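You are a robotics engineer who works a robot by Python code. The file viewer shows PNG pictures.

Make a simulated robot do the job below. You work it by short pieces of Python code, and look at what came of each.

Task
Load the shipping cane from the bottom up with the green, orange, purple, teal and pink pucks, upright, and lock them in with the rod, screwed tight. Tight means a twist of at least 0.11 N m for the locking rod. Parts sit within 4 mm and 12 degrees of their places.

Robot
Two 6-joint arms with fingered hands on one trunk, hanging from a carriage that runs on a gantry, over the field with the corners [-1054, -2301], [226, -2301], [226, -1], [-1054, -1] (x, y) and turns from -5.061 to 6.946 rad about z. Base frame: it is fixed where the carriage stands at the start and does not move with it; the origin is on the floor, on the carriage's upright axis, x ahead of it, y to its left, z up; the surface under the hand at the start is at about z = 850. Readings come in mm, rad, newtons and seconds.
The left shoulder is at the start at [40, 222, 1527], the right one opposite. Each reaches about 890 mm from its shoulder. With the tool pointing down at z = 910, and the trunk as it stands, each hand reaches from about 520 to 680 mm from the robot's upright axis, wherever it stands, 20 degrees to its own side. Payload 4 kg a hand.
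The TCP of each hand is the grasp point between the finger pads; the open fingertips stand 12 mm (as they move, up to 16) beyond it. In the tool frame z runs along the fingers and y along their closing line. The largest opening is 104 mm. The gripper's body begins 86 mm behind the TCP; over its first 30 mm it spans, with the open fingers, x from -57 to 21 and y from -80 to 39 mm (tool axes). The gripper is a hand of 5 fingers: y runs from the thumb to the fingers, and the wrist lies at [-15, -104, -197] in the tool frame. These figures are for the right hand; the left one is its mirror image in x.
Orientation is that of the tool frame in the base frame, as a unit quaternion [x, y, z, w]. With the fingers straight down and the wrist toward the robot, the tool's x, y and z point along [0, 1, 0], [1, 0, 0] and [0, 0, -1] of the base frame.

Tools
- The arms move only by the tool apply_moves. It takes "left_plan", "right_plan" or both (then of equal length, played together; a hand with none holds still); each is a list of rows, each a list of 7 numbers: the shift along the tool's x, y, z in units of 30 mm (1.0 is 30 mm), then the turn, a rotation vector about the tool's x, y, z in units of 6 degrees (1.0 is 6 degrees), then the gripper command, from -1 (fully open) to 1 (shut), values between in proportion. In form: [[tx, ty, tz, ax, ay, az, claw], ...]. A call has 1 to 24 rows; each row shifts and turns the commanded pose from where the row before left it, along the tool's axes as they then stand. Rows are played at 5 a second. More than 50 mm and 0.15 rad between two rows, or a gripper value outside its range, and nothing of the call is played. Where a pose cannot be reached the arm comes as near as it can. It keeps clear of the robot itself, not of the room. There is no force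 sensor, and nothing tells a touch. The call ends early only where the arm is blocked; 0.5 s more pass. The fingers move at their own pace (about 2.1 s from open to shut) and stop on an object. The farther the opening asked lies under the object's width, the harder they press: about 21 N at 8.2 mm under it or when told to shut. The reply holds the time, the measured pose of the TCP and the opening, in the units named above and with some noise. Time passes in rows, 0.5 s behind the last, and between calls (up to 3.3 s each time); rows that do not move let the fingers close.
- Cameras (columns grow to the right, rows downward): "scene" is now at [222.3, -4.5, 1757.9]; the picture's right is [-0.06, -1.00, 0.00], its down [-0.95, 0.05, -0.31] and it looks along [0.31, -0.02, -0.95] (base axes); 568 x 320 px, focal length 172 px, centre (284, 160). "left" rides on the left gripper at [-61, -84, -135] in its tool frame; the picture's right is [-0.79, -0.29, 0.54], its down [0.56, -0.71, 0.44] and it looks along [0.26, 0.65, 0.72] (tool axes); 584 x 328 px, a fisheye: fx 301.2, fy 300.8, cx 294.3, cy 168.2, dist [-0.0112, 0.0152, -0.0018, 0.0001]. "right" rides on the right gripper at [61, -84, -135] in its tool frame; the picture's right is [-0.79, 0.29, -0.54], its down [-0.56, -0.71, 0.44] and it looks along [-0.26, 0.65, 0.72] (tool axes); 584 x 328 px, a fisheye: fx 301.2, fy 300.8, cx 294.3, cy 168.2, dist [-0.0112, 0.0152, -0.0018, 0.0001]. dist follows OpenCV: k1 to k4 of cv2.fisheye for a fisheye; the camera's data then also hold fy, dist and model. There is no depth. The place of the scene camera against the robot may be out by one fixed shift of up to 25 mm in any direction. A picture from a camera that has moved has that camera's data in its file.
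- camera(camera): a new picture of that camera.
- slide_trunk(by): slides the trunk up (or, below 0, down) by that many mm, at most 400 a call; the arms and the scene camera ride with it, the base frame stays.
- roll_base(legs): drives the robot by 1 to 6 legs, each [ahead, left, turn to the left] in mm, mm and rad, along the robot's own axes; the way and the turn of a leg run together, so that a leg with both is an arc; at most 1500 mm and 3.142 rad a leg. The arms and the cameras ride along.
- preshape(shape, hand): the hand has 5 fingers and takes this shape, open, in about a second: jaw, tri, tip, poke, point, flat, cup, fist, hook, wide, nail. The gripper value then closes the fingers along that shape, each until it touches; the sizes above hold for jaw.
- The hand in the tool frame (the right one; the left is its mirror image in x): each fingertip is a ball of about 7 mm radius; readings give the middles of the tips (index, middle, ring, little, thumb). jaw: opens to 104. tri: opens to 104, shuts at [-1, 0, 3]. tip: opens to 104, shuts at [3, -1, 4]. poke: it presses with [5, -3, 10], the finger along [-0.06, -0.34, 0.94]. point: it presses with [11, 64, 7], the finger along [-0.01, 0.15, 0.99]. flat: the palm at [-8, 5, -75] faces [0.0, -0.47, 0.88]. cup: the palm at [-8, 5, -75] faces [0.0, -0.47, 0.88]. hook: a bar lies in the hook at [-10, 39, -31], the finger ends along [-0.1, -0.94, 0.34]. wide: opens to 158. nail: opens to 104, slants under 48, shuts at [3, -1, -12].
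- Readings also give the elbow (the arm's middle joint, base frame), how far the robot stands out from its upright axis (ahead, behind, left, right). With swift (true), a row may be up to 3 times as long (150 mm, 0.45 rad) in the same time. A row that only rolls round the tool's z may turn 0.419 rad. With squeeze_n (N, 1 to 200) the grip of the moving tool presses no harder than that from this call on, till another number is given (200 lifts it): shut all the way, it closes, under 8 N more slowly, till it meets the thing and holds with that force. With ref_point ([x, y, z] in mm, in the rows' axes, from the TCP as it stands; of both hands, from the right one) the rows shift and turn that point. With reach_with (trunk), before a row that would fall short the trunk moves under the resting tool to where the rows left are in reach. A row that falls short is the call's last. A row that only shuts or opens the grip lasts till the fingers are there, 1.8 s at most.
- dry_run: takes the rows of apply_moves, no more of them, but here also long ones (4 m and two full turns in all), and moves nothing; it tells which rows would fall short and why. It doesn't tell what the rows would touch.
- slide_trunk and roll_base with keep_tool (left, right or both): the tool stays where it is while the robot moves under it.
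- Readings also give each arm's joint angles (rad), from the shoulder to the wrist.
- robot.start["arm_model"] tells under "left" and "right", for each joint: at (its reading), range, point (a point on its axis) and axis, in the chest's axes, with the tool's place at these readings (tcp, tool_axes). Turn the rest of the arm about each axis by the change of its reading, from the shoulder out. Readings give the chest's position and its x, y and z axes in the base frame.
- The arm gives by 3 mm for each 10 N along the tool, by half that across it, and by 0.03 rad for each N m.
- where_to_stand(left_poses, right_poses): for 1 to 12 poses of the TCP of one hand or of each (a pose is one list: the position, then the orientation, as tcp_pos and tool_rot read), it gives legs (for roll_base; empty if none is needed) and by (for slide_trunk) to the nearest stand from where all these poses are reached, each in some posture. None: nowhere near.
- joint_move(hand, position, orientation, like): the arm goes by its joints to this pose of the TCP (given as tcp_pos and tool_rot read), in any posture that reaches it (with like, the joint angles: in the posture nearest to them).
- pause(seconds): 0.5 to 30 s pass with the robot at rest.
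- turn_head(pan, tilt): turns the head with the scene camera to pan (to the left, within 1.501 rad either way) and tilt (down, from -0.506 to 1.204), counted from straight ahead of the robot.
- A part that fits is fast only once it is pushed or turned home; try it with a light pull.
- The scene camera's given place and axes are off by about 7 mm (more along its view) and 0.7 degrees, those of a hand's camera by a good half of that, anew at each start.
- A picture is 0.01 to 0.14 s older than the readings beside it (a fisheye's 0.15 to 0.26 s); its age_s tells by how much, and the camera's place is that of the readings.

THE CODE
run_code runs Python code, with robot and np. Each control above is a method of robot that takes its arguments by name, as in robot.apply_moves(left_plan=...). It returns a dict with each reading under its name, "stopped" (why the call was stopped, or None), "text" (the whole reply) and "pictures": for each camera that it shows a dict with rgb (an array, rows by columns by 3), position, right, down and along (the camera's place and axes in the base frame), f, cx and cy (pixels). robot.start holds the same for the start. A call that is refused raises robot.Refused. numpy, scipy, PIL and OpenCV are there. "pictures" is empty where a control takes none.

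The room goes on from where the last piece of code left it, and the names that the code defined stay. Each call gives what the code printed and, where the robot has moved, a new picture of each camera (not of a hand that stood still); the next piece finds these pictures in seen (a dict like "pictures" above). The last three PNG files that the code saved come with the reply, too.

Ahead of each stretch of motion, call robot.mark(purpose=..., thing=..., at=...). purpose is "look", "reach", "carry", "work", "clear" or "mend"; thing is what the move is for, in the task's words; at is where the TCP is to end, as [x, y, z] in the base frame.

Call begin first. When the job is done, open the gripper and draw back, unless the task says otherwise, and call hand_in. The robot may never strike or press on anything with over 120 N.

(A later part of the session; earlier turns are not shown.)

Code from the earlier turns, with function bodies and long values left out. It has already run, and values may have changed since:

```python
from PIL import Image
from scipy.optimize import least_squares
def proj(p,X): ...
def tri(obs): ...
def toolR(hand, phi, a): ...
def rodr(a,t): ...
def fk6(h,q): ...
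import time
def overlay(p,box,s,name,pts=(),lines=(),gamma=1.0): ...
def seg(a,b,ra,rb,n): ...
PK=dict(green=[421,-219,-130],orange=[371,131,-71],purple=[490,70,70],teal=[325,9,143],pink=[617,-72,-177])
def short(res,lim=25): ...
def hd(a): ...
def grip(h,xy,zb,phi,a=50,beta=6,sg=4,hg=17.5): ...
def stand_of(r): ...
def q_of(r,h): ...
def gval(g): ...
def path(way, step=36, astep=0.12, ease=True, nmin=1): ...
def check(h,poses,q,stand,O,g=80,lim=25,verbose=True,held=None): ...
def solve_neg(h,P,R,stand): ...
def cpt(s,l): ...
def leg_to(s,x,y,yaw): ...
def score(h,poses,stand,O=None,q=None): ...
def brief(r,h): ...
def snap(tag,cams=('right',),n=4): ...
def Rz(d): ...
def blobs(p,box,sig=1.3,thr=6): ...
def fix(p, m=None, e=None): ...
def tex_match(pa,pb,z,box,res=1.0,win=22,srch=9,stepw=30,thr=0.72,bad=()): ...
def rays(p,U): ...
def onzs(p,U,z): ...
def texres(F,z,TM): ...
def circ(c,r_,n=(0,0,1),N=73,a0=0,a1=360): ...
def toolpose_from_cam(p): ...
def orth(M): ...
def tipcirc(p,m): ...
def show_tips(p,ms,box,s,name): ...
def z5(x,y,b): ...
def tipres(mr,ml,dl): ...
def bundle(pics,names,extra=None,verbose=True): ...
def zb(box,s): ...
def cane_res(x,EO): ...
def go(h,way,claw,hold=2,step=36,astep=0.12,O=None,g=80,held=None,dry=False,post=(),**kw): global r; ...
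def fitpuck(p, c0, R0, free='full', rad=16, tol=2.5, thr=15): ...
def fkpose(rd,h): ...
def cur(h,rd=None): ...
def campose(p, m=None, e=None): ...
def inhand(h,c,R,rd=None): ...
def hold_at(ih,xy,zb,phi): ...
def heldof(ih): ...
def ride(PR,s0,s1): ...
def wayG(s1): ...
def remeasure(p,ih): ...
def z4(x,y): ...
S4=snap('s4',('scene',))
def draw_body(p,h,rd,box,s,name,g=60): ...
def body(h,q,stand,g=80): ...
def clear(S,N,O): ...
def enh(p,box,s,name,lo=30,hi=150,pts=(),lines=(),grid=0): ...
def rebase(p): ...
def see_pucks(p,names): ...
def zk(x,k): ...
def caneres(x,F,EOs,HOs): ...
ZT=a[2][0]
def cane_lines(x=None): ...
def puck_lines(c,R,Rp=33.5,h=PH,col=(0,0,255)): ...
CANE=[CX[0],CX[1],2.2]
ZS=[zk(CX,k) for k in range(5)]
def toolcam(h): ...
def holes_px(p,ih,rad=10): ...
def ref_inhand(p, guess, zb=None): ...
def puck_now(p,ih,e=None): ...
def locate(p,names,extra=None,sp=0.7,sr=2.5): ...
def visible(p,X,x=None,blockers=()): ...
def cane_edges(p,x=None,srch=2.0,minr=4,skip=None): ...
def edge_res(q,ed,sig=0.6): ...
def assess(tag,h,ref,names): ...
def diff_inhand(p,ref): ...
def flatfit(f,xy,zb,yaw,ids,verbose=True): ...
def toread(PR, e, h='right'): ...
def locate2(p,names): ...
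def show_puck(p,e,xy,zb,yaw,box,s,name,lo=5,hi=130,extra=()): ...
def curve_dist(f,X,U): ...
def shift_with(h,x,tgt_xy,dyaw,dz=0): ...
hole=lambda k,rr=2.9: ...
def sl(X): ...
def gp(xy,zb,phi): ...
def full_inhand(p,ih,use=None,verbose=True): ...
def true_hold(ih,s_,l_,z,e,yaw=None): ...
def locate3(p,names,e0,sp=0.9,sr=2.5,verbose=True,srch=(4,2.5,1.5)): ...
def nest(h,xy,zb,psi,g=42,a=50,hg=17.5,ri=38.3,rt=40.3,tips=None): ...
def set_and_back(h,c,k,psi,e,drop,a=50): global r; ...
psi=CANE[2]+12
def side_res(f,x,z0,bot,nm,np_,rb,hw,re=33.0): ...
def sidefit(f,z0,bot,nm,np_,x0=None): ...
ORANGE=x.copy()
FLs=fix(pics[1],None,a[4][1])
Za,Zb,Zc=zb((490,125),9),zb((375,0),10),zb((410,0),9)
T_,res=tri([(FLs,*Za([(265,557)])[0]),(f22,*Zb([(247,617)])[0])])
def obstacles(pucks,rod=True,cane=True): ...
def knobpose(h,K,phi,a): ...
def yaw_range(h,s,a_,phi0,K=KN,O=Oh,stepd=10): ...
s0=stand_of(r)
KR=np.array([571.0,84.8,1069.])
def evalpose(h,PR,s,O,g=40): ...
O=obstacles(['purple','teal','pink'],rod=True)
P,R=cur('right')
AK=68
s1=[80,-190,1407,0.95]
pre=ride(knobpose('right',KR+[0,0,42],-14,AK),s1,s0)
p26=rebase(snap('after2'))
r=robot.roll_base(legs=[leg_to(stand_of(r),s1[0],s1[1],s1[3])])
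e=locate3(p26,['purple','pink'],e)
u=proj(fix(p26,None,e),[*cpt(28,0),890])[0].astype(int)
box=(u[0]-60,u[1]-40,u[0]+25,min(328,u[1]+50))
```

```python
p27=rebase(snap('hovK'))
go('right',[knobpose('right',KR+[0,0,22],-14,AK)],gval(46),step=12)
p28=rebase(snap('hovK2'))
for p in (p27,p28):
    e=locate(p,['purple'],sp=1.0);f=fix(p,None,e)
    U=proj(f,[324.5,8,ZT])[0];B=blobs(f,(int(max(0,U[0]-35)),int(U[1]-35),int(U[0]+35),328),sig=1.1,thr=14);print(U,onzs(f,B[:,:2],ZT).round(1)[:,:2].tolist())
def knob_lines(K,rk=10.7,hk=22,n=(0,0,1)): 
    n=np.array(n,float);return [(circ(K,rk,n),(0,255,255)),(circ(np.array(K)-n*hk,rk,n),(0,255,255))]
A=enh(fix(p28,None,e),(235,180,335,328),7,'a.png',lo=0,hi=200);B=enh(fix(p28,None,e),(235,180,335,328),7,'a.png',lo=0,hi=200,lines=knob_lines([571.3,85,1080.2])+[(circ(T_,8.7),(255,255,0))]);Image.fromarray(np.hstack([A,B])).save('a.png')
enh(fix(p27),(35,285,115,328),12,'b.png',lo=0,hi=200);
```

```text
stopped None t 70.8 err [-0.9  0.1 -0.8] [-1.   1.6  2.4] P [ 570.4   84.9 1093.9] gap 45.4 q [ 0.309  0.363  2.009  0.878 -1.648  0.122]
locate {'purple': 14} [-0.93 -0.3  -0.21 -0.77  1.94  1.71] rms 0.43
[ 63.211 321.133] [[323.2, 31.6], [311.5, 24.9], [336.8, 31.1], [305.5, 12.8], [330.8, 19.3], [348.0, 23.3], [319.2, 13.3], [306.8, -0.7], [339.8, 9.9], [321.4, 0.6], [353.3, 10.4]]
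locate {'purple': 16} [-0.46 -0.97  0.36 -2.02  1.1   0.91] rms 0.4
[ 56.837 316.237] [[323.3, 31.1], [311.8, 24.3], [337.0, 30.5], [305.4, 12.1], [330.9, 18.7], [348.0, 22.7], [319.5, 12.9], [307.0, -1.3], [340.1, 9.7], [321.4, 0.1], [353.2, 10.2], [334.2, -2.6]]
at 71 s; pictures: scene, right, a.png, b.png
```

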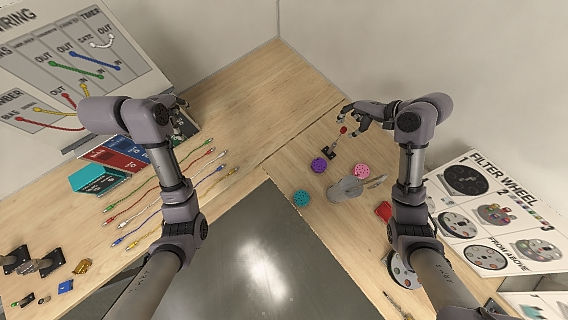

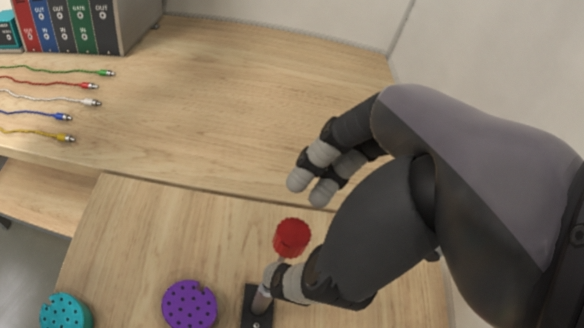

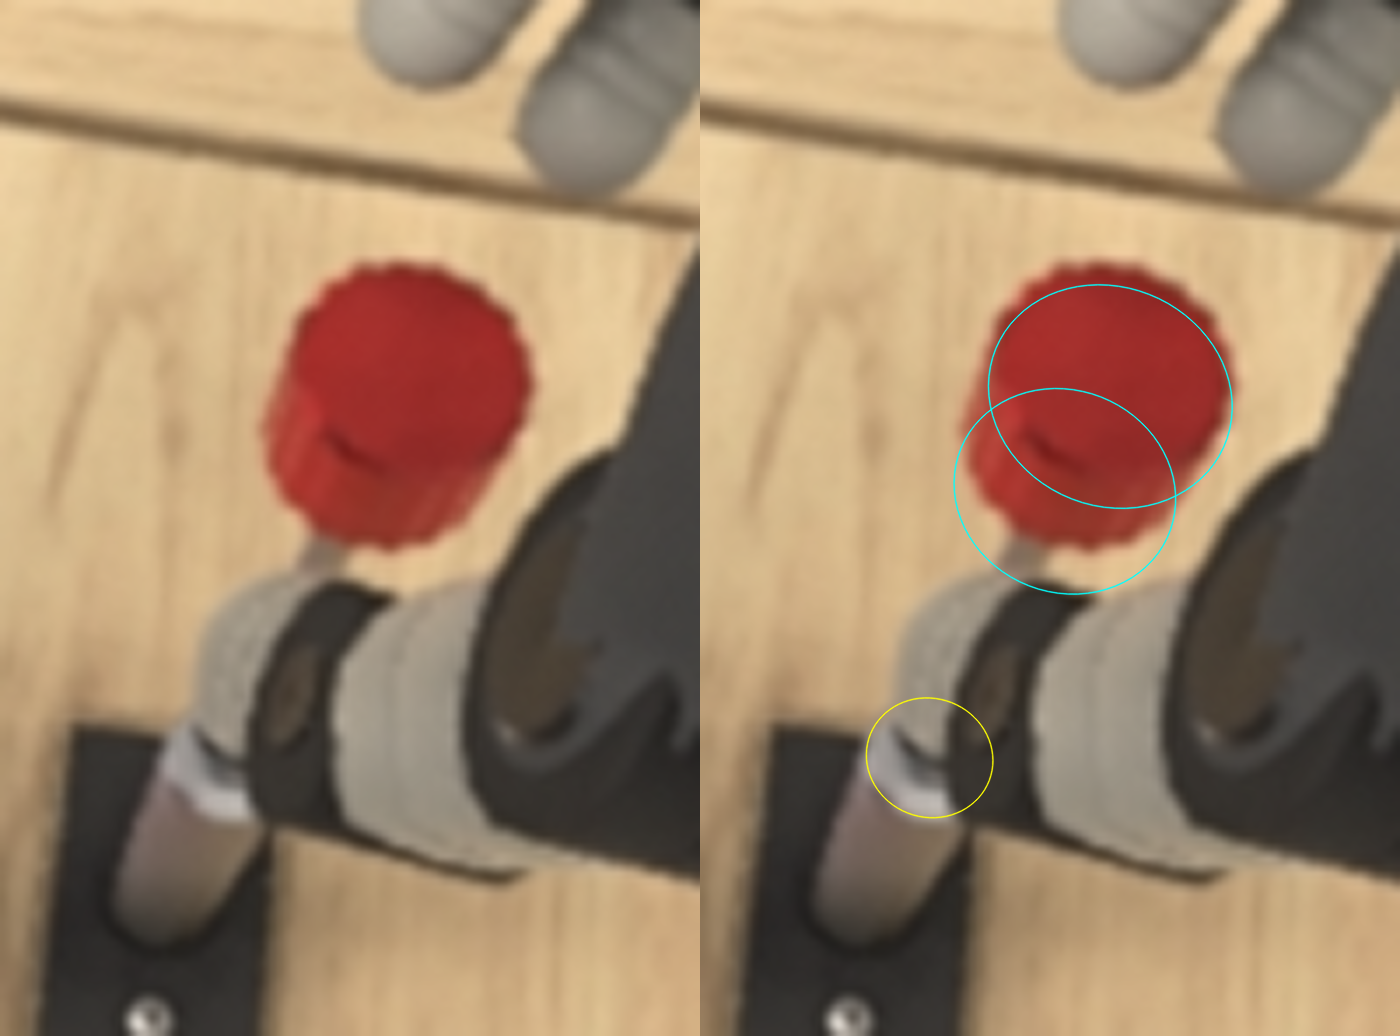

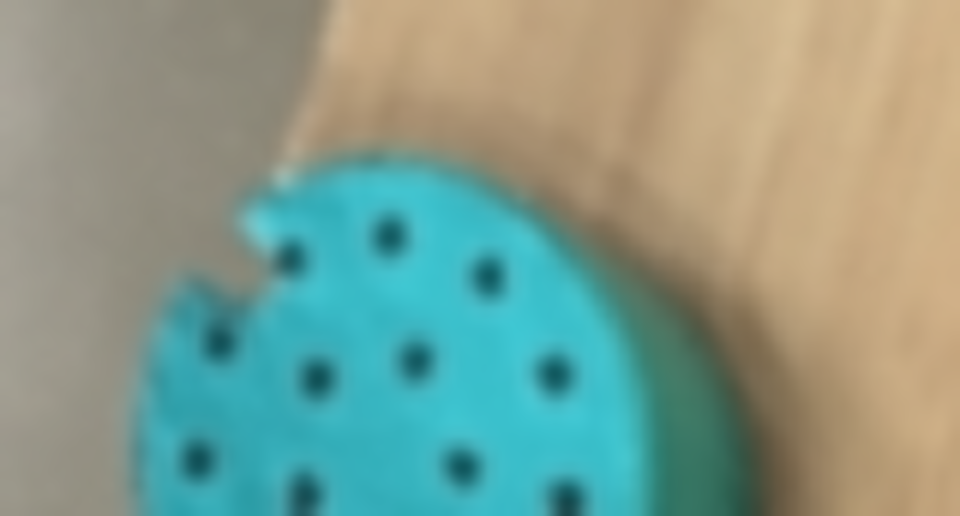

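```python
PK['teal']=[329.2,7.7,153];c,Rr=fitpuck(fix(p28,None,e),np.array([329.2,7.7,ZT]),Rz(153),'flat',rad=5,tol=1.2,thr=12);PK['teal']=[c[0],c[1],np.degrees(np.arctan2(Rr[1,0],Rr[0,0]))]
Z=zb((235,180),7);f=fix(p28,None,e)
t1=Z([(297,335),(340,280),(400,263),(460,280),(512,325),(532,385),(515,435)]);b1=Z([(265,430),(280,490),(330,530),(390,549),(440,535)])
t2=Za([(258,150),(290,98),(340,82),(400,110),(425,170)]);b2=Za([(252,240),(280,288),(330,308),(385,290)])
def kres(x): return np.r_[curve_dist(f,circ(x[:3],x[3],N=361),t1),curve_dist(f,circ(x[:3]-[0,0,x[4]],x[3],N=361),b1),curve_dist(FLs,circ(x[:3],x[3],N=361),t2),curve_dist(FLs,circ(x[:3]-[0,0,x[4]],x[3],N=361),b2)]
s=least_squares(kres,[571,85,1081,10.7,18],diff_step=1e-4);print(s.x,s.fun.round(1));KF=s.x
print(np.array(r['right_fingertips'])[[0,1,4]]@toolR('right',-14,AK).T)
```

```text
flat 11 rms 0.08 c [329.2    7.81 882.82] yaw 153.03 tilt [0. 0.]
[ 570.883   86.27  1082.168   10.431   16.103] [ 0.3  0.2 -0.1  0.3  0.1 -0.3 -0.  -0.   0.   0.7 -0.  -0.   0.   0.2 -0.2 -0.3 -0.5  0.2 -0.3 -0.5 -0.6]
[[ -0.992  30.341  -0.528]
 [ 14.236  27.266  -7.23 ]
 [ -8.781 -29.038  -2.632]]
at 71 s; pictures: none, as the robot has not moved
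```

```python
def knobpose(h,K,phi,a):
    R=toolR(h,phi,a);return np.array(K)-R@np.array([-1.0*(1 if h=='right' else -1),1.0,3.7]),R
KR=np.array([570.9,86.3,1074.3])
tg=knobpose('right',KR-e[:3],-14,AK)
go('right',[tg],gval(44),step=9)
p29=rebase(snap('atK'));e=locate(p29,['purple','teal'],sp=1.0)
P,R=p29['tool'];print('knob middle in tool',R.T@(KR-e[:3]-P))
A=enh(fix(p29,None,e),(255,160,355,308),7,'a.png',lo=0,hi=200,lines=knob_lines(KF[:3],10.45,16.1))
```

```text
stopped None t 71.9 err [-0.   0.8 -0.8] [-0.1  2.7  2. ] P [ 571.5   86.9 1077. ] gap 44.3 q [ 0.293  0.346  1.974  0.859 -1.616  0.084]
locate {'purple': 16, 'teal': 12} [ 0.04 -0.95  0.94 -1.84  1.17  1.54] rms 0.37
knob middle in tool [-0.941  0.423  3.792]
at 72 s; pictures: scene, right, a.png
```

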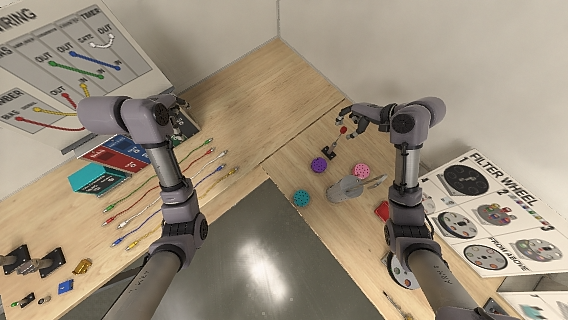

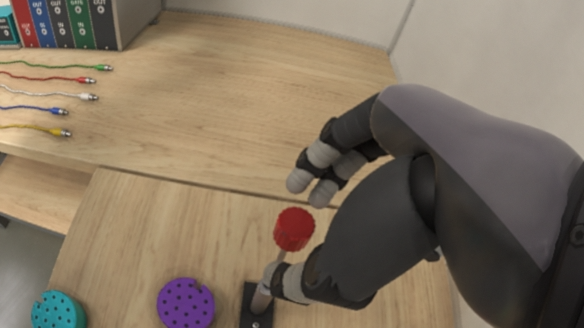

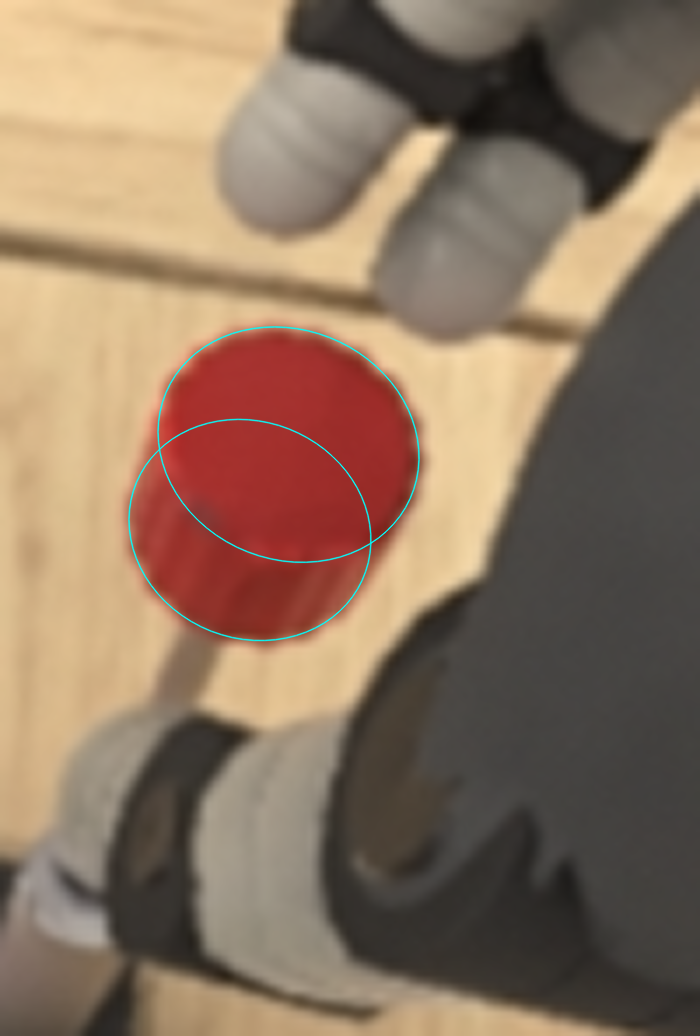

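```python
r=robot.apply_moves(right_plan=[[0,0,0,0,0,0,1.0],[0,0,0,0,0,0,1.0]],squeeze_n=12);brief(r,'right');print(r['right_fingertips'])
p30=rebase(snap('gripK'));e=locate(p30,['purple','teal'],sp=1.0)
A=enh(fix(p30,None,e),(235,170,355,328),6,'a.png',lo=0,hi=200,lines=knob_lines(KF[:3],10.45,16.1))
```

```text
None t 73.8 right [570.5, 85.8, 1077.6] [0.119, 0.974, 0.023, -0.19] gap 15.8 q [0.293, 0.346, 0.0, 1.974, 0.857, -1.618, 0.084] stand [  79.6   -188.1   1405.9      0.951]
[[6.8, 11.4, 3.8], [-10.4, 11.8, 3.3], [-25.6, -6.9, -57.6], [-42.1, -10.5, -64.0], [-0.6, -17.7, 3.3]]
locate {'purple': 16, 'teal': 12} [-0.21 -0.51  0.66 -1.34  1.46  1.28] rms 0.3
at 74 s; pictures: scene, right, a.png
```

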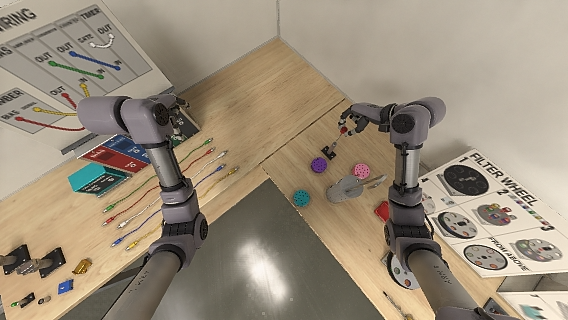

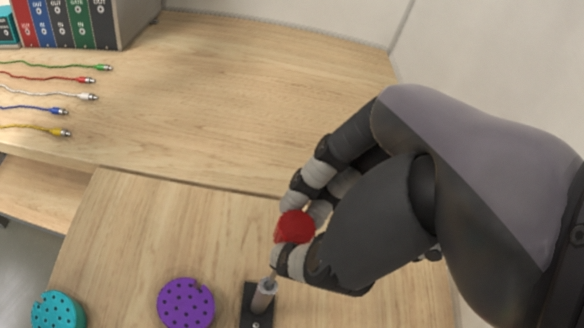

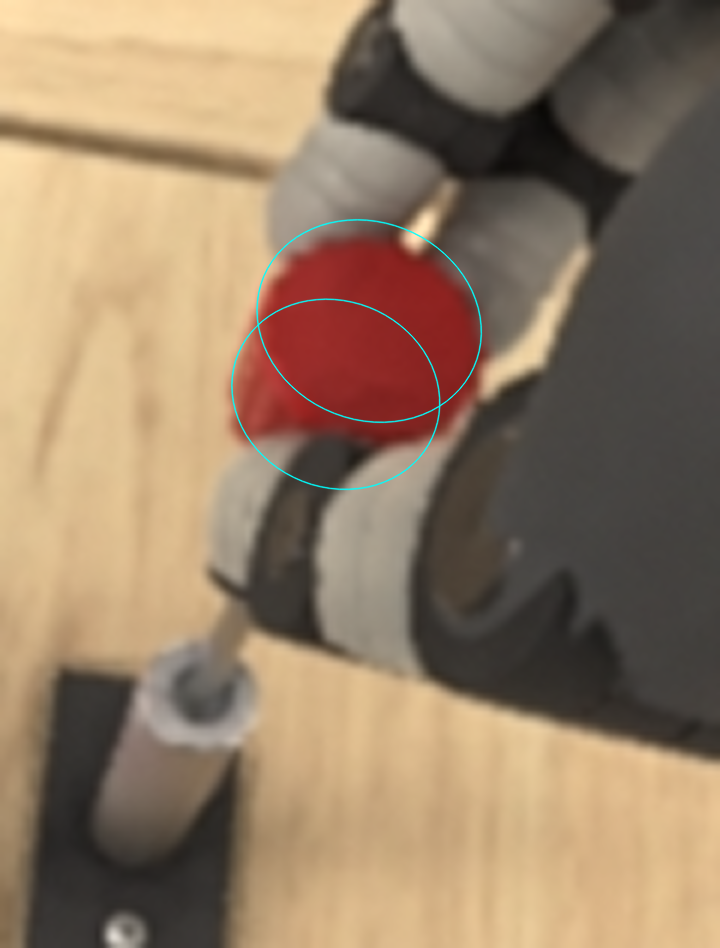

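```python
robot.mark(purpose='carry',thing='locking rod',at=[571,87,1208])
P,R=cur('right')
go('right',[(P+[0,0,130],R)],1.0,step=14)
p31=rebase(snap('liftK'));e=locate(p31,['purple','teal'],sp=1.0);print(r['right_fingertips'])
enh(fix(p31,None,e),(215,190,335,328),8,'a.png',lo=0,hi=200);
S5=snap('s5',('scene',));overlay(S5,(310,90,390,190),10,'b.png');
```

```text
stopped None t 76.6 err [-2.1 -0.3  0.1] [-0.2  0.4 -0.1] P [ 569.7   86.3 1206.9] gap 14.1 q [ 0.527  0.422  2.103  1.009 -1.861  0.339]
locate {'purple': 10, 'teal': 5} [-0.   -0.58  0.39 -1.68  0.57  0.89] rms 0.33
[[6.8, 11.4, 3.8], [-10.4, 11.8, 3.3], [-26.7, -5.0, -65.7], [-43.2, -7.8, -69.9], [-0.6, -17.7, 3.3]]
at 77 s; pictures: scene, right, a.png, b.png
```

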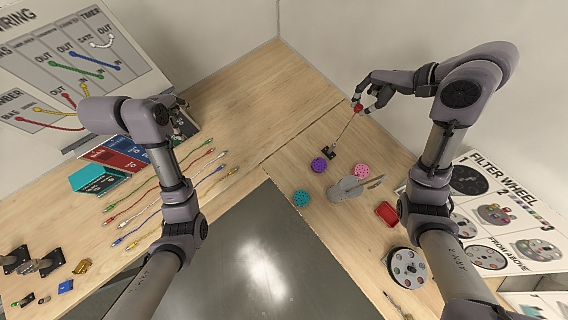

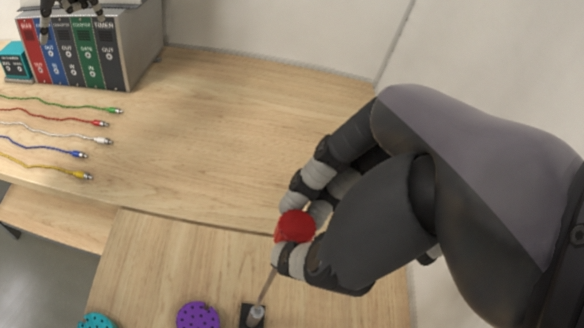

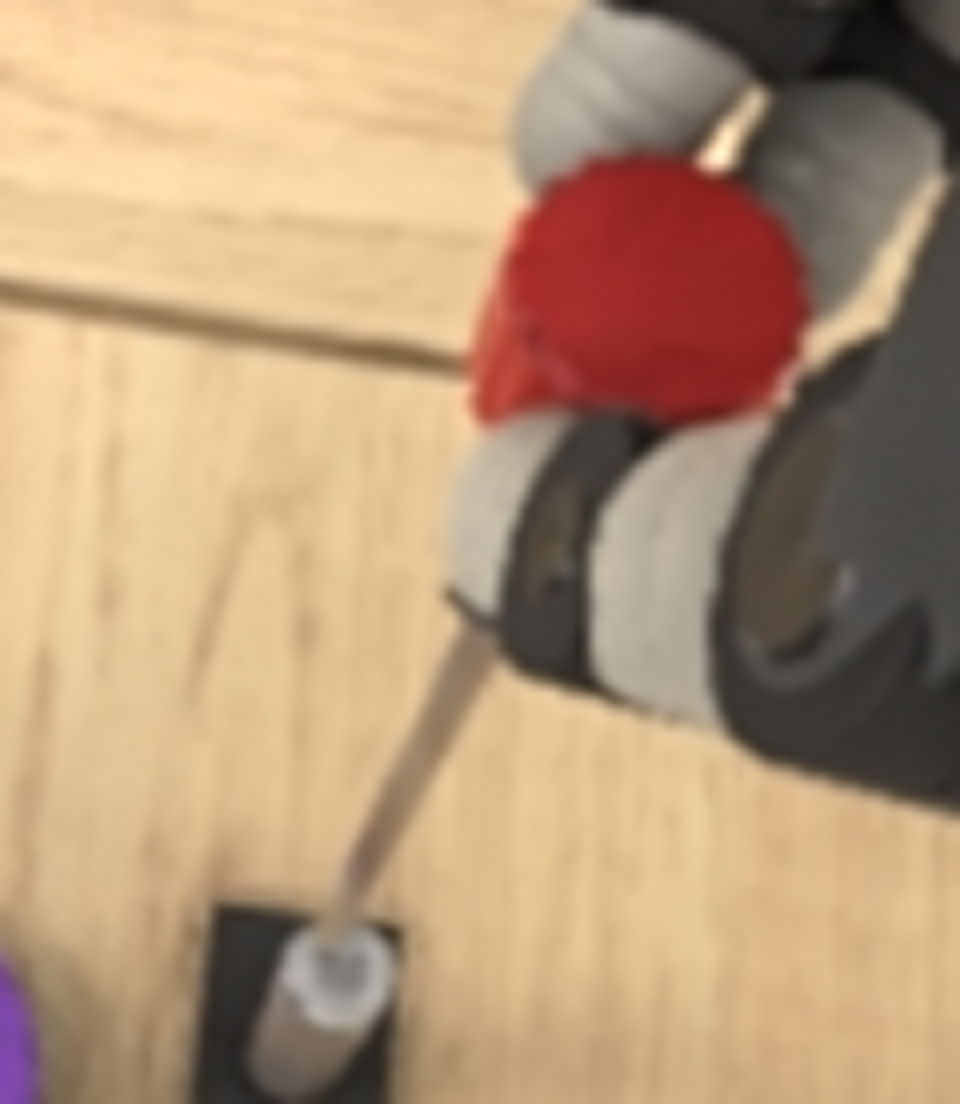

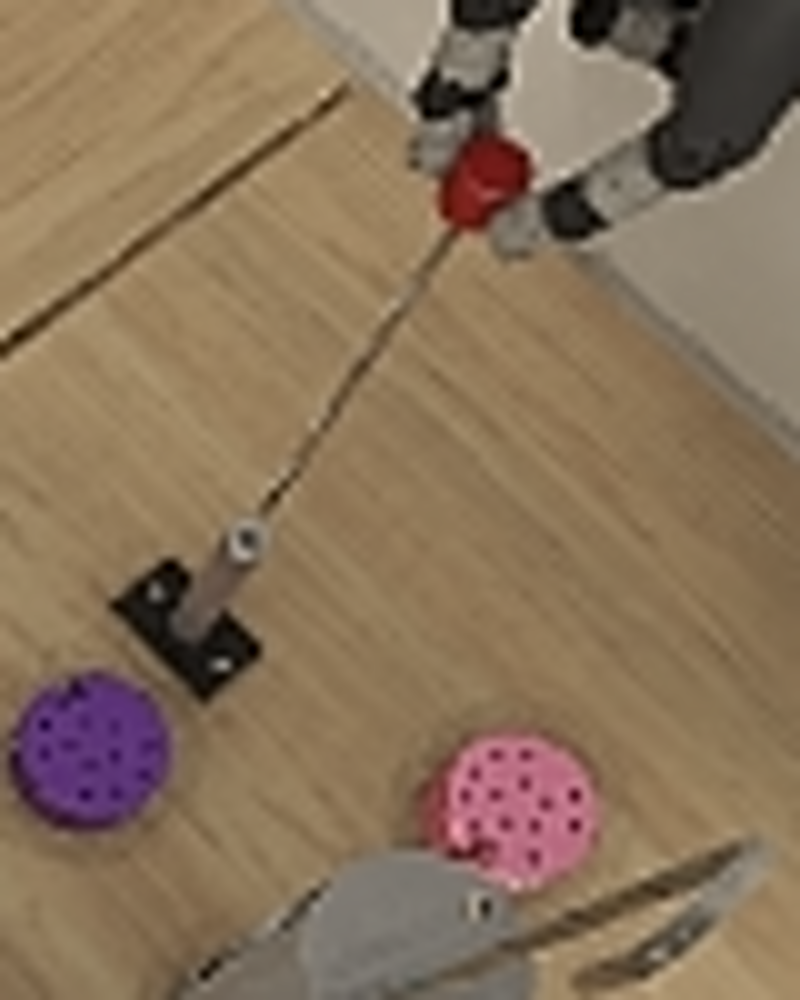

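```python
def gl(xy,zb,phi,a=50,beta=0): return grip('left',xy,zb,phi,a=a,beta=beta,sg=3,hg=17.3)
O=obstacles(['teal','pink'],rod=False)
phP=PK['purple'][2];phT=PK['teal'][2]
wayP=[gl(PK['purple'],850,phP),gl(PK['purple'],900,phP),gl([503,35],965,58),gl(cpt(78,20),972,25),gl(cpt(78,-12),955,5),gl(cpt(74,-18),ZS[2]+2,2.2),gl(cpt(20,-8),ZS[2]+2,2.2),gl(cpt(30,-3),ZS[2],-10)]
wayT=[gl(PK['teal'],850,phT),gl(PK['teal'],900,phT),gl([370,55],950,130),gl([470,55],985,80),gl(cpt(78,20),990,28),gl(cpt(78,-12),985,5),gl(cpt(74,-18),ZS[3]+2,2.2),gl(cpt(20,-8),ZS[3]+2,2.2),gl(cpt(50,-15),ZS[3],-10)]
psP=[wayP[0]]+path(wayP);psT=[wayT[0]]+path(wayT);res=[];t0=time.time()
for xx in (-20,40,100,160,220):
  for y in (-5,-80,-160,-240):
    for z in (1406,1460,1510,1560):
      for yaw in (-0.2,-0.4,-0.6,-0.8):
        s=(xx,y,z,yaw);res.append((s,score('left',psP,s,O),score('left',psT,s,O)))
print(time.time()-t0)
val=lambda t:min(t[0],0.6-t[1],t[2]/150) if t[1] else t[0]-1
for key in (lambda t:val(t[1]),lambda t:val(t[2]),lambda t:min(val(t[1]),val(t[2]))):
    print()
    for t in sorted(res,key=lambda t:-key(t))[:7]: print(t[0],[round(float(x),2) for x in t[1]],[round(float(x),2) for x in t[2]])
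```

```text
17.584287405014038

(100, -160, 1560, -0.6) [0.28, 0.21, 81.0] [-0.63, 0.0, 0.0]
(160, -5, 1560, -0.4) [0.27, 0.22, 82.0] [-0.6, 0.0, 0.0]
(100, -5, 1560, -0.6) [0.26, 0.23, 97.0] [-0.5, 0.0, 0.0]
(100, -80, 1560, -0.4) [0.24, 0.28, 59.0] [-0.49, 0.0, 0.0]
(40, -5, 1510, -0.6) [0.23, 0.26, 93.0] [-0.19, 0.0, 0.0]
(100, -80, 1560, -0.6) [0.23, 0.2, 93.0] [-0.54, 0.0, 0.0]
(160, -5, 1560, -0.6) [0.22, 0.23, 100.0] [-0.63, 0.0, 0.0]

(-20, -80, 1460, -0.4) [-9.0, 0.0, 0.0] [0.01, 0.37, 22.0]
(40, -240, 1406, -0.4) [-0.28, 0.0, 0.0] [-0.0, 0.0, 0.0]
(40, -160, 1406, -0.4) [-0.06, 0.0, 0.0] [-0.0, 0.0, 0.0]
(100, -240, 1406, -0.2) [-0.05, 0.0, 0.0] [-0.0, 0.0, 0.0]
(-20, -80, 1406, -0.4) [-0.01, 0.0, 0.0] [-0.0, 0.0, 0.0]
(-20, -160, 1406, -0.2) [-9.0, 0.0, 0.0] [-0.01, 0.0, 0.0]
(40, -80, 1460, -0.2) [-9.0, 0.0, 0.0] [-0.01, 0.0, 0.0]

(-20, -80, 1406, -0.4) [-0.01, 0.0, 0.0] [-0.0, 0.0, 0.0]
(40, -160, 1406, -0.2) [-0.02, 0.0, 0.0] [-0.02, 0.0, 0.0]
(40, -160, 1460, -0.2) [-0.03, 0.0, 0.0] [-0.03, 0.0, 0.0]
(-20, -5, 1460, -0.6) [0.17, 0.39, 85.0] [-0.03, 0.0, 0.0]
(40, -80, 1406, -0.6) [-0.03, 0.0, 0.0] [-0.02, 0.0, 0.0]
(40, -80, 1460, -0.4) [0.02, 0.25, 67.0] [-0.04, 0.0, 0.0]
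(-20, -80, 1406, -0.6) [-0.04, 0.0, 0.0] [-0.05, 0.0, 0.0]
at 77 s; pictures: none, as the robot has not moved
```

```python
sL=[40,-20,1500,-0.56];print(score('left',psP,sL,O),score('left',[wayT[3]]+path(wayT[3:]),sL,O))
def arc(s0,s1,t):
    l=leg_to(np.array(s0,float),s1[0],s1[1],s1[3]);th=l[2]*t
    M=np.eye(2)*t if abs(l[2])<1e-3 else np.array([[np.sin(th),-(1-np.cos(th))],[1-np.cos(th),np.sin(th)]])/l[2]
    return np.r_[np.array(s0[:2])+rodr([0,0,1],s0[3])[:2,:2]@M@l[:2],s0[2]+(s1[2]-s0[2])*t,s0[3]+th]
def with_rod(S,N,q,s):
    p,R,_,_=fk6('right',q);C=rodr([0,0,1],s[3]);p=C@p+s[:3]
    return np.r_[S,np.array(seg(p,p-[0,0,226],5,6,12))],N+['ROD']*12
def sweep(s0,s1,qr,ql,O,gl_=86,lim=60,n=13):
    worst={}
    for t in np.linspace(0,1,n):
        s=arc(s0,s1,t)
        for h,q in (('right',qr),('left',ql)):
            S,N=body(h,q,s,gl_ if h=='left' else 20)
            if h=='right': S,N=with_rod(S,N,q,s)
            for k,v in clear(S,N,O).items():
                if v[0]<lim and ((h,k) not in worst or v[0]<worst[h,k][0]): worst[h,k]=(float(v[0]),v[1],round(float(t),2))
    print('sweep',worst,'y max',max(arc(s0,s1,t)[1] for t in np.linspace(0,1,11)).round())
s0=stand_of(r);s0u=s0+[0,0,1500-s0[2],0];O=obstacles(['purple','teal','pink'],rod=False)
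hovP=gl(np.array(PK['purple'][:2])+[-10,25],965,phP);pre=ride(hovP,sL,s0u);print(pre[0])
Pl,Rl=cur('left');Pl=Pl+[0,0,1500-s0[2]]
ql=check('left',path([(Pl,Rl),pre]),q_of(r,'left'),s0u,O,g=86,lim=80)
sweep(s0u,sL,q_of(r,'right'),ql,O)
check('left',path([hovP,gl(PK['purple'],890,phP),gl(PK['purple'],850,phP)]),ql,sL,O,g=80,lim=30)
res=[]
for xx in (-140,-90,-40,10):
  for y in (-20,-100,-180,-260):
    for yaw in (-0.4,-0.2,0,0.2,0.4):
        s=(xx,y,1500,yaw);w=[gl(PK['teal'],850,phT),gl(PK['teal'],985,phT)];res.append((s,score('left',[w[0]]+path(w,step=20),s,O),ride(w[1],s,sL)[0].round()))
for t in sorted(res,key=lambda t:-val(t[1]))[:12]: print(t[0],[round(float(x),2) for x in t[1]],t[2])
```

```text
(np.float64(0.19), np.float64(0.26), 88) (np.float64(0.13), np.float64(0.2), 82)
[-10.879 257.409 984.598]
11 rows; joint margin 0.16 err 0.0 q [-0.7   0.75  1.99  1.08 -0.34  0.37] {}
sweep {('left', 'tube'): (29.9, 'middle', 1.0)} y max -20.0
5 rows; joint margin 0.42 err 0.0 q [-0.4   0.47  1.56  1.4  -0.5  -0.24] {'table': (3.5, 'middle', 4), 'purple': (3.9, 'index', 4), 'tube': (9.7, 'middle', 3), 'plate': (1.9, 'middle', 4)}
(-140, -260, 1500, -0.2) [0.29, 0.13, 98.0] [ 570.   69. 1005.]
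(-90, -260, 1500, -0.2) [0.29, 0.13, 100.0] [ 523.   87. 1005.]
(-140, -180, 1500, -0.4) [0.28, 0.1, 100.0] [ 529.   94. 1005.]
(-140, -180, 1500, -0.2) [0.21, 0.13, 98.0] [ 542.   -6. 1005.]
(-140, -260, 1500, 0) [0.19, 0.19, 97.0] [ 577.  -38. 1005.]
(-90, -180, 1500, -0.4) [0.19, 0.1, 103.0] [ 480.  102. 1005.]
(-140, -260, 1500, -0.4) [0.18, 0.1, 103.0] [ 542.  173. 1005.]
(-90, -260, 1500, 0) [0.17, 0.19, 98.0] [ 535.  -12. 1005.]
(-90, -180, 1500, -0.2) [0.16, 0.13, 99.0] [ 495.   12. 1005.]
(-40, -260, 1500, 0) [0.16, 0.2, 100.0] [ 493.   15. 1005.]
(-40, -260, 1500, -0.2) [0.15, 0.13, 104.0] [ 477.  104. 1005.]
(10, -260, 1500, 0) [0.15, 0.2, 104.0] [ 450.   42. 1005.]
at 77 s; pictures: none, as the robot has not moved
```

```python
robot.mark(purpose='reach',thing='purple puck',at=[float(v) for v in gl(PK['purple'],850,phP)[0]])
r=robot.slide_trunk(by=94);brief(r,'right')
r=robot.preshape(shape='tri',hand='left');print(r['left_fingertips'],r['right_finger_gap'])
s0u=stand_of(r);sL[2]=s0u[2]
hovP=gl(np.array(PK['purple'][:2])+[-10,25],985,phP);pre=ride(hovP,sL,s0u)
go('left',[pre],gval(82),hold=0,O=O)
print('right gap',r['right_finger_gap'])
r=robot.roll_base(legs=[leg_to(stand_of(r),sL[0],sL[1],sL[3])]);brief(r,'left');brief(r,'right');print(r['text'].split('\n')[-1])
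```

```text
None t 78.3 right [570.7, 85.7, 1300.4] [0.119, 0.974, 0.023, -0.19] gap 14.1 q [0.525, 0.422, 0.0, 2.105, 1.009, -1.859, 0.337] stand [  79.2   -190.1   1501.7      0.951]
[[-10.3, 58.2, 2.8], [10.9, 54.1, 5.0], [25.8, -6.9, -54.7], [42.4, -10.5, -62.1], [0.3, -60.1, 1.7]] 13.9
11 rows; joint margin 0.14 err 0.0 q [-0.74  0.8   2.04  0.98 -0.31  0.5 ] {}
stopped None t 81.9 err [-0.2 -0.7  1.1] [ 0.2 -1.6  0.4] P [ -11.4  254.9 1005.7] gap 83.2 q [-0.747  0.805  2.046  0.977 -0.3    0.511]
right gap 13.9
None t 85.9 left [467.1, 122.3, 1005.5] [0.757, 0.557, -0.275, 0.203] gap 83.2 q [-0.745, 0.805, 0.0, 2.046, 0.974, -0.304, 0.513] stand [  34.7    -17.1   1501.      -0.508]
None t 85.9 right [363.3, -473.1, 1301.3] [0.737, 0.648, 0.143, -0.128] gap 13.8 q [0.527, 0.422, 0.0, 2.105, 1.009, -1.859, 0.339] stand [  34.7    -17.1   1501.      -0.508]
head pan, tilt: [-0.056, 1.251]
at 86 s; pictures: scene, right, left
```

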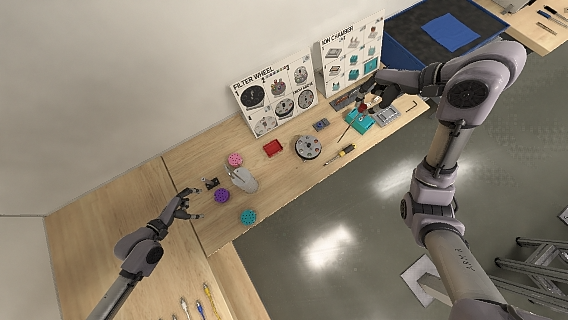

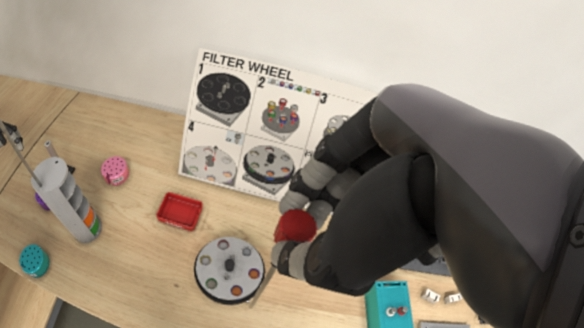

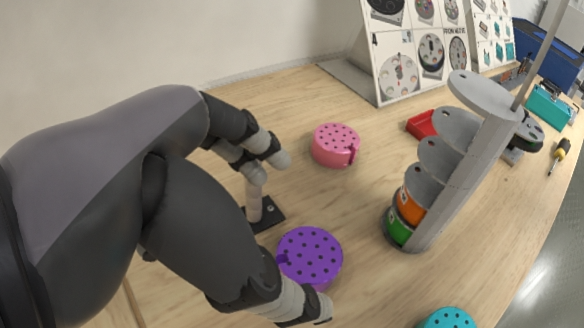

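```python
s=stand_of(r);print(score('left',psP,s,O),score('left',[wayT[3]]+path(wayT[3:]),s,O))
Pp,Rp_=gl(PK['purple'],850,phP)
go('left',[(Pp+[-3,3,80],Rp_),(Pp+[0,0,42],Rp_)],gval(82),O=O,g=82,step=28)
p32=rebase(snap('hovP',('left',)));print(r['left_fingertips'])
e=locate(p32,['purple','pink','teal'],sp=1.5,sr=4)
e=locate3(p32,['purple','pink','teal'],e,sp=1.5,sr=4)
enh(fix(p32,None,e),(240,0,584,328),3,'a.png',lo=0,hi=220,lines=cane_lines());
```

```text
(np.float64(0.2), np.float64(0.32), 83) (np.float64(0.13), np.float64(0.21), 72)
6 rows; joint margin 0.34 err 0.0 q [-0.4   0.47  1.7   1.2  -0.57 -0.04] {'purple': (18.4, 'middle', 5), 'tube': (9.6, 'middle', 5)}
stopped None t 87.9 err [-1.9 -3.1 -1.5] [ 2.6 -7.8 -3.1] P [487.5  69.  910.1] gap 82.6 q [-0.398  0.456  1.703  1.189 -0.571 -0.042]
[[-10.1, 48.1, 4.0], [9.5, 47.2, 3.6], [25.8, -6.9, -54.7], [42.4, -10.5, -62.1], [0.0, -48.7, 2.0]]
locate {'purple': 12, 'pink': 16} [-0.87 -0.62 -0.43 -0.69  3.38 -1.33] rms 0.53
locate {'purple': 11, 'pink': 16} 68 [-1.09 -0.95 -1.51 -1.27  0.24 -1.  ] rms 0.46
at 88 s; pictures: scene, left, a.png
```

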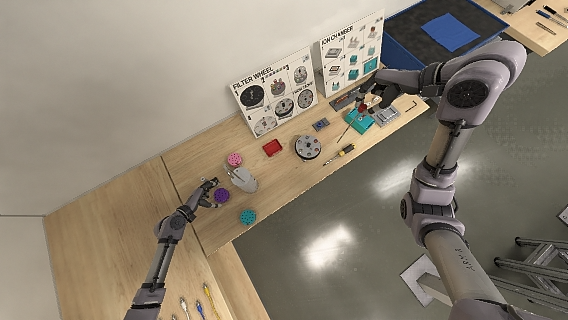

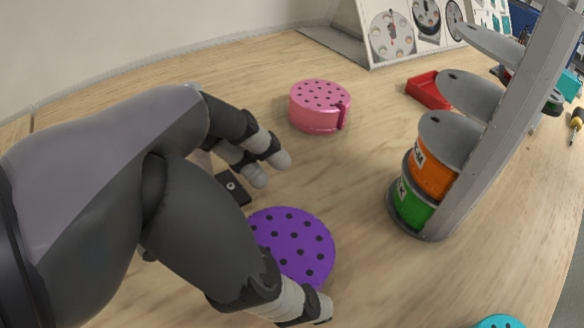

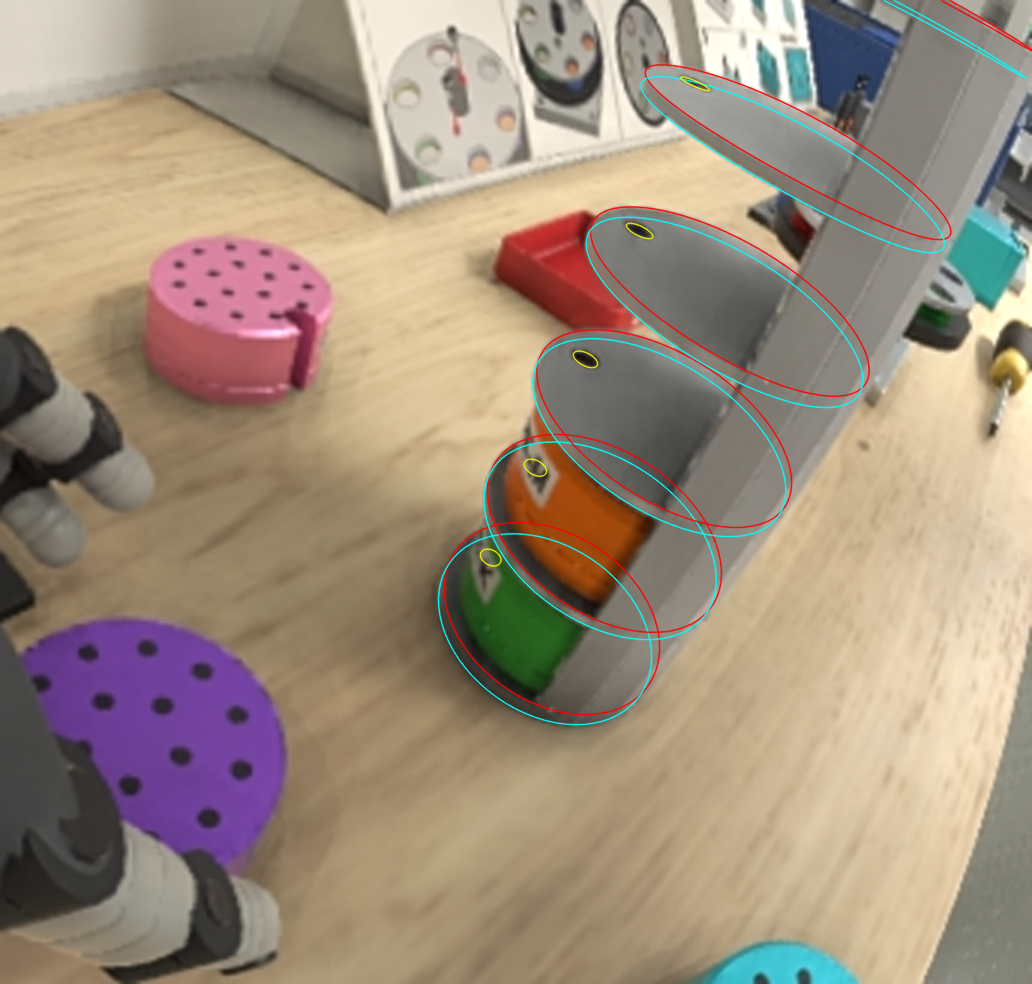

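```python
off=np.array([1.0,0.8,0.8])
go('left',[(Pp+off+[0,0,20],Rp_),(Pp+off,Rp_)],gval(80),step=16)
p33=rebase(snap('atP',('left',)))
c,R=fitpuck(fix(p33),np.array([*PK['purple'][:2],ZT]),Rz(phP),'flatz')
Pc,Rc=p33['tool'];print('puck centre in tool',Rc.T@(c-[0,0,15.7]-Pc),'want [-2.3,-0.5,4.9]');print(r['left_fingertips'])
```

```text
stopped None t 89.5 err [-4.5  1.1  0.1] [-3.7 -2.1 -1. ] P [485.9  73.9 870.5] gap 82.2 q [-0.33   0.428  1.529  1.351 -0.569 -0.257]
flatz 12 rms 0.12 c [488.04  68.35 883.38] yaw 70.05 tilt [0. 0.]
puck centre in tool [-1.748  4.022  5.186] want [-2.3,-0.5,4.9]
[[-10.6, 47.1, 4.2], [10.2, 46.3, 4.3], [25.8, -6.9, -54.7], [42.4, -10.5, -62.1], [0.2, -48.8, 3.5]]
at 89 s; pictures: scene, left
```

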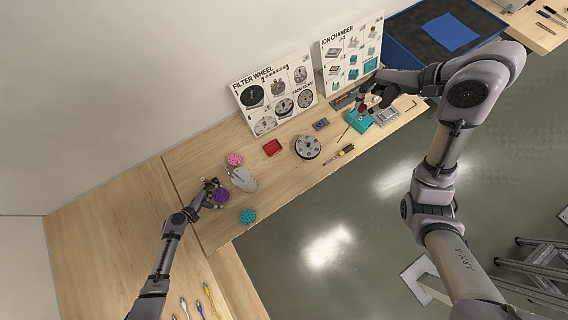

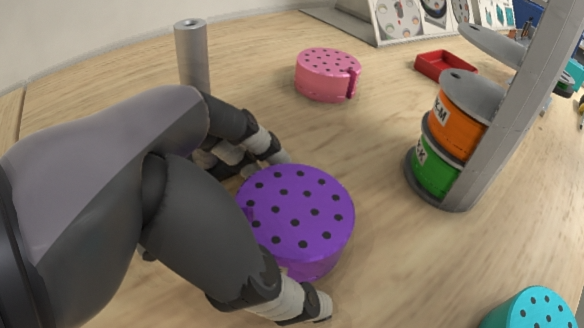

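```python
d=np.array([0.5,4.4,0.2])/30
r=robot.apply_moves(left_plan=[[*d,0,0,0,gval(75)],[0,0,0,0,0,0,gval(75)],[0,0,0,0,0,0,gval(75)]]);brief(r,'left')
p34=rebase(snap('atP2',('left',)))
c,R=fitpuck(fix(p34),np.array([*PK['purple'][:2],ZT]),Rz(phP),'flatz')
Pc,Rc=p34['tool'];pc=Rc.T@(c-[0,0,15.7]-Pc);print('puck centre in tool',pc)
if np.abs(pc-[-2.3,-0.5,4.9]).max()<2.2:
    r=robot.apply_moves(left_plan=[[0,0,0,0,0,0,1.0],[0,0,0,0,0,0,1.0]],squeeze_n=200);brief(r,'left');print(r['left_fingertips'],'right gap',r['right_finger_gap'])
    p35=rebase(snap('gripP',('left',)));P,R=p35['tool']
    IH=full_inhand(p35,(R.T@(np.r_[c[:2],850]-P),R.T@Rz(phP)));puck_now(p35,IH);print(IH[0])
    puck_now(p34,full_inhand(p34,IH))
```

```text
None t 90.5 left [488.0, 74.3, 868.7] [0.768, 0.539, -0.284, 0.197] gap 72.9 q [-0.319, 0.426, 0.0, 1.518, 1.347, -0.572, -0.251] stand [  32.5    -17.5   1500.9     -0.508]
flatz 13 rms 0.15 c [487.78  68.44 883.03] yaw 71.21 tilt [0. 0.]
puck centre in tool [-2.927  0.643  5.378]
None t 91.8 left [492.0, 73.9, 870.7] [0.768, 0.539, -0.284, 0.197] gap 58.2 q [-0.314, 0.428, 0.0, 1.517, 1.347, -0.578, -0.246] stand [  34.5    -17.7   1500.7     -0.508]
[[-9.0, 35.5, 4.3], [10.3, 33.4, 4.3], [26.4, -6.5, -58.2], [41.6, -9.5, -65.3], [0.2, -40.1, 3.7]] right gap 13.8
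full 10 change [-0.01 -0.05  0.95 -0.34 -0.14  2.8 ] rms 0.05
puck bottom [487.93  68.42 850.95] s,l 35.52 139.71 yaw 72.65 tilt [-0.37 -0.02]
[ 8.239 -2.904 19.101]
full 13 change [ 0.39 -3.41  0.88  0.49  0.21 -1.53] rms 0.045
puck bottom [487.53  68.68 850.55] s,l 35.14 139.99 yaw 71.18 tilt [ 0.05 -0.04]
at 92 s; pictures: scene, left
```

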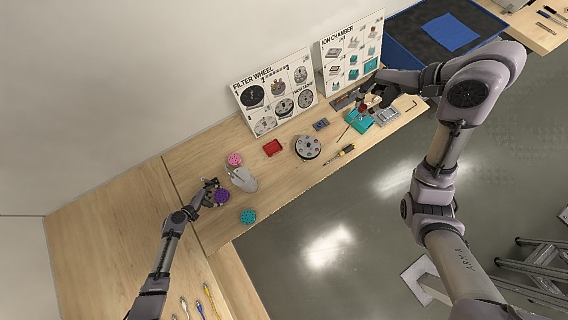

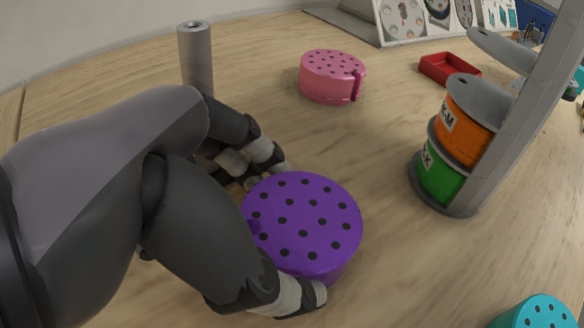

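```python
THING='purple puck';O=obstacles(['teal','pink'],rod=False)
robot.mark(purpose='carry',thing=THING,at=[float(v) for v in hold_at(IH,cpt(20,-8),ZS[2]+2,CANE[2])[0]])
w=[hold_at(IH,[486,68],895,72),hold_at(IH,[497,45],960,62),hold_at(IH,cpt(72,42),968,30),hold_at(IH,cpt(82,0),952,8),hold_at(IH,cpt(76,-16),ZS[2]+2.8,CANE[2])]
go('left',w,1.0,O=O,g=60,held=heldof(IH),dry=True)
```

```text
0 [491.  73. 889.] [-0.35  0.45  1.6   1.29 -0.58 -0.15] 0.76 0.09
1 [491.  72. 925.] [-0.4   0.5   1.73  1.22 -0.61 -0.02] 0.63 0.14
2 [498.  60. 965.] [-0.39  0.57  1.84  1.21 -0.7   0.06] 0.53 0.1
3 [505.  45. 981.] [-0.32  0.57  1.84  1.25 -0.81  0.01] 0.53 0.11
4 [512.  29. 984.] [-0.21  0.54  1.77  1.29 -0.95 -0.1 ] 0.59 0.14
5 [520.  12. 986.] [-0.1   0.5   1.7   1.3  -1.1  -0.19] 0.67 0.15
6 [527.  -5. 987.] [ 0.01  0.44  1.6   1.29 -1.25 -0.29] 0.76 0.14
7 [533. -21. 988.] [ 0.12  0.39  1.5   1.26 -1.38 -0.38] 0.63 0.13
8 [538. -36. 987.] [ 0.23  0.33  1.38  1.23 -1.49 -0.48] 0.51 0.12
9 [542. -49. 984.] [ 0.34  0.28  1.24  1.17 -1.59 -0.6 ] 0.42 0.15
10 [545. -62. 977.] [ 0.45  0.22  1.06  1.1  -1.66 -0.74] 0.35 0.18
11 [545. -78. 967.] [ 0.59  0.16  0.81  1.01 -1.68 -0.9 ] 0.33 0.25
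12 [540. -89. 956.] [ 0.69  0.13  0.59  0.95 -1.64 -1.03] 0.36 0.22
13 rows; joint margin 0.33 err 0.0 q [ 0.69  0.13  0.59  0.95 -1.64 -1.03] {'table': (19.1, 'PUCK', 0), 'cane': (6.2, 'PUCK', 12), 'tube': (8.3, 'middle', 1), 'plate': (19.0, 'middle', 0)}
every row is in reach
left fingertips at the last pose, as now bent (base frame): [[535.0, -123.0, 959.0], [549.0, -121.0, 946.0], [602.0, -81.0, 983.0], [618.0, -78.0, 978.0], [542.0, -48.0, 954.0]]
at 92 s; pictures: scene
```

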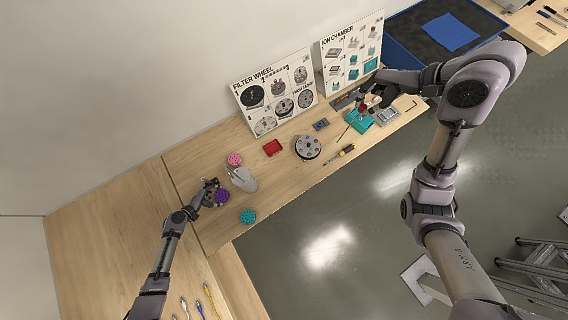

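```python
w=[hold_at(IH,[484,68],890,72),hold_at(IH,[486,54],960,66),hold_at(IH,cpt(70,44),972,32),hold_at(IH,cpt(82,2),954,8),hold_at(IH,cpt(77,-14),ZS[2]+2.8,CANE[2])]
go('left',w,1.0,O=O,g=60,held=heldof(IH))
p36=rebase(snap('pre3',('left',)));IH=full_inhand(p36,IH);e=locate3(p36,['pink'],np.array([-1,-1,-1,0,0,0.]),sp=1.5,srch=(5,3,1.5));puck_now(p36,IH);puck_now(p36,IH,e);print(ZS[2])
enh(fix(p36,None,e),(220,0,584,328),3,'a.png',lo=20,hi=180,lines=cane_lines());
```

```text
14 rows; joint margin 0.32 err 0.0 q [ 0.69  0.13  0.59  0.95 -1.64 -1.03] {'table': (18.1, 'PUCK', 0), 'cane': (6.9, 'PUCK', 13), 'tube': (9.9, 'middle', 0), 'plate': (18.6, 'middle', 0)}
stopped None t 95.2 err [ 3.7  0.5 -0.7] [-2.5  4.1 -1.1] P [545.1 -86.2 955.3] gap 54.6 q [ 0.759  0.133  0.456  0.946 -1.614 -1.089]
full 14 change [-0.1  -1.27 -0.82  0.    0.83  0.12] rms 0.068
locate {'pink': 8} 95 [-0.77 -1.86  1.    1.74 -1.43 -0.5 ] rms 0.72
puck bottom [538.64 -84.35 934.64] s,l 80.33 -14.89 yaw 2.27 tilt [1.06 0.18]
puck bottom [538.05 -85.9  935.42] s,l 79.69 -16.42 yaw 2.24 tilt [0.97 0.08]
933.3891102567814
at 95 s; pictures: scene, left, a.png
```

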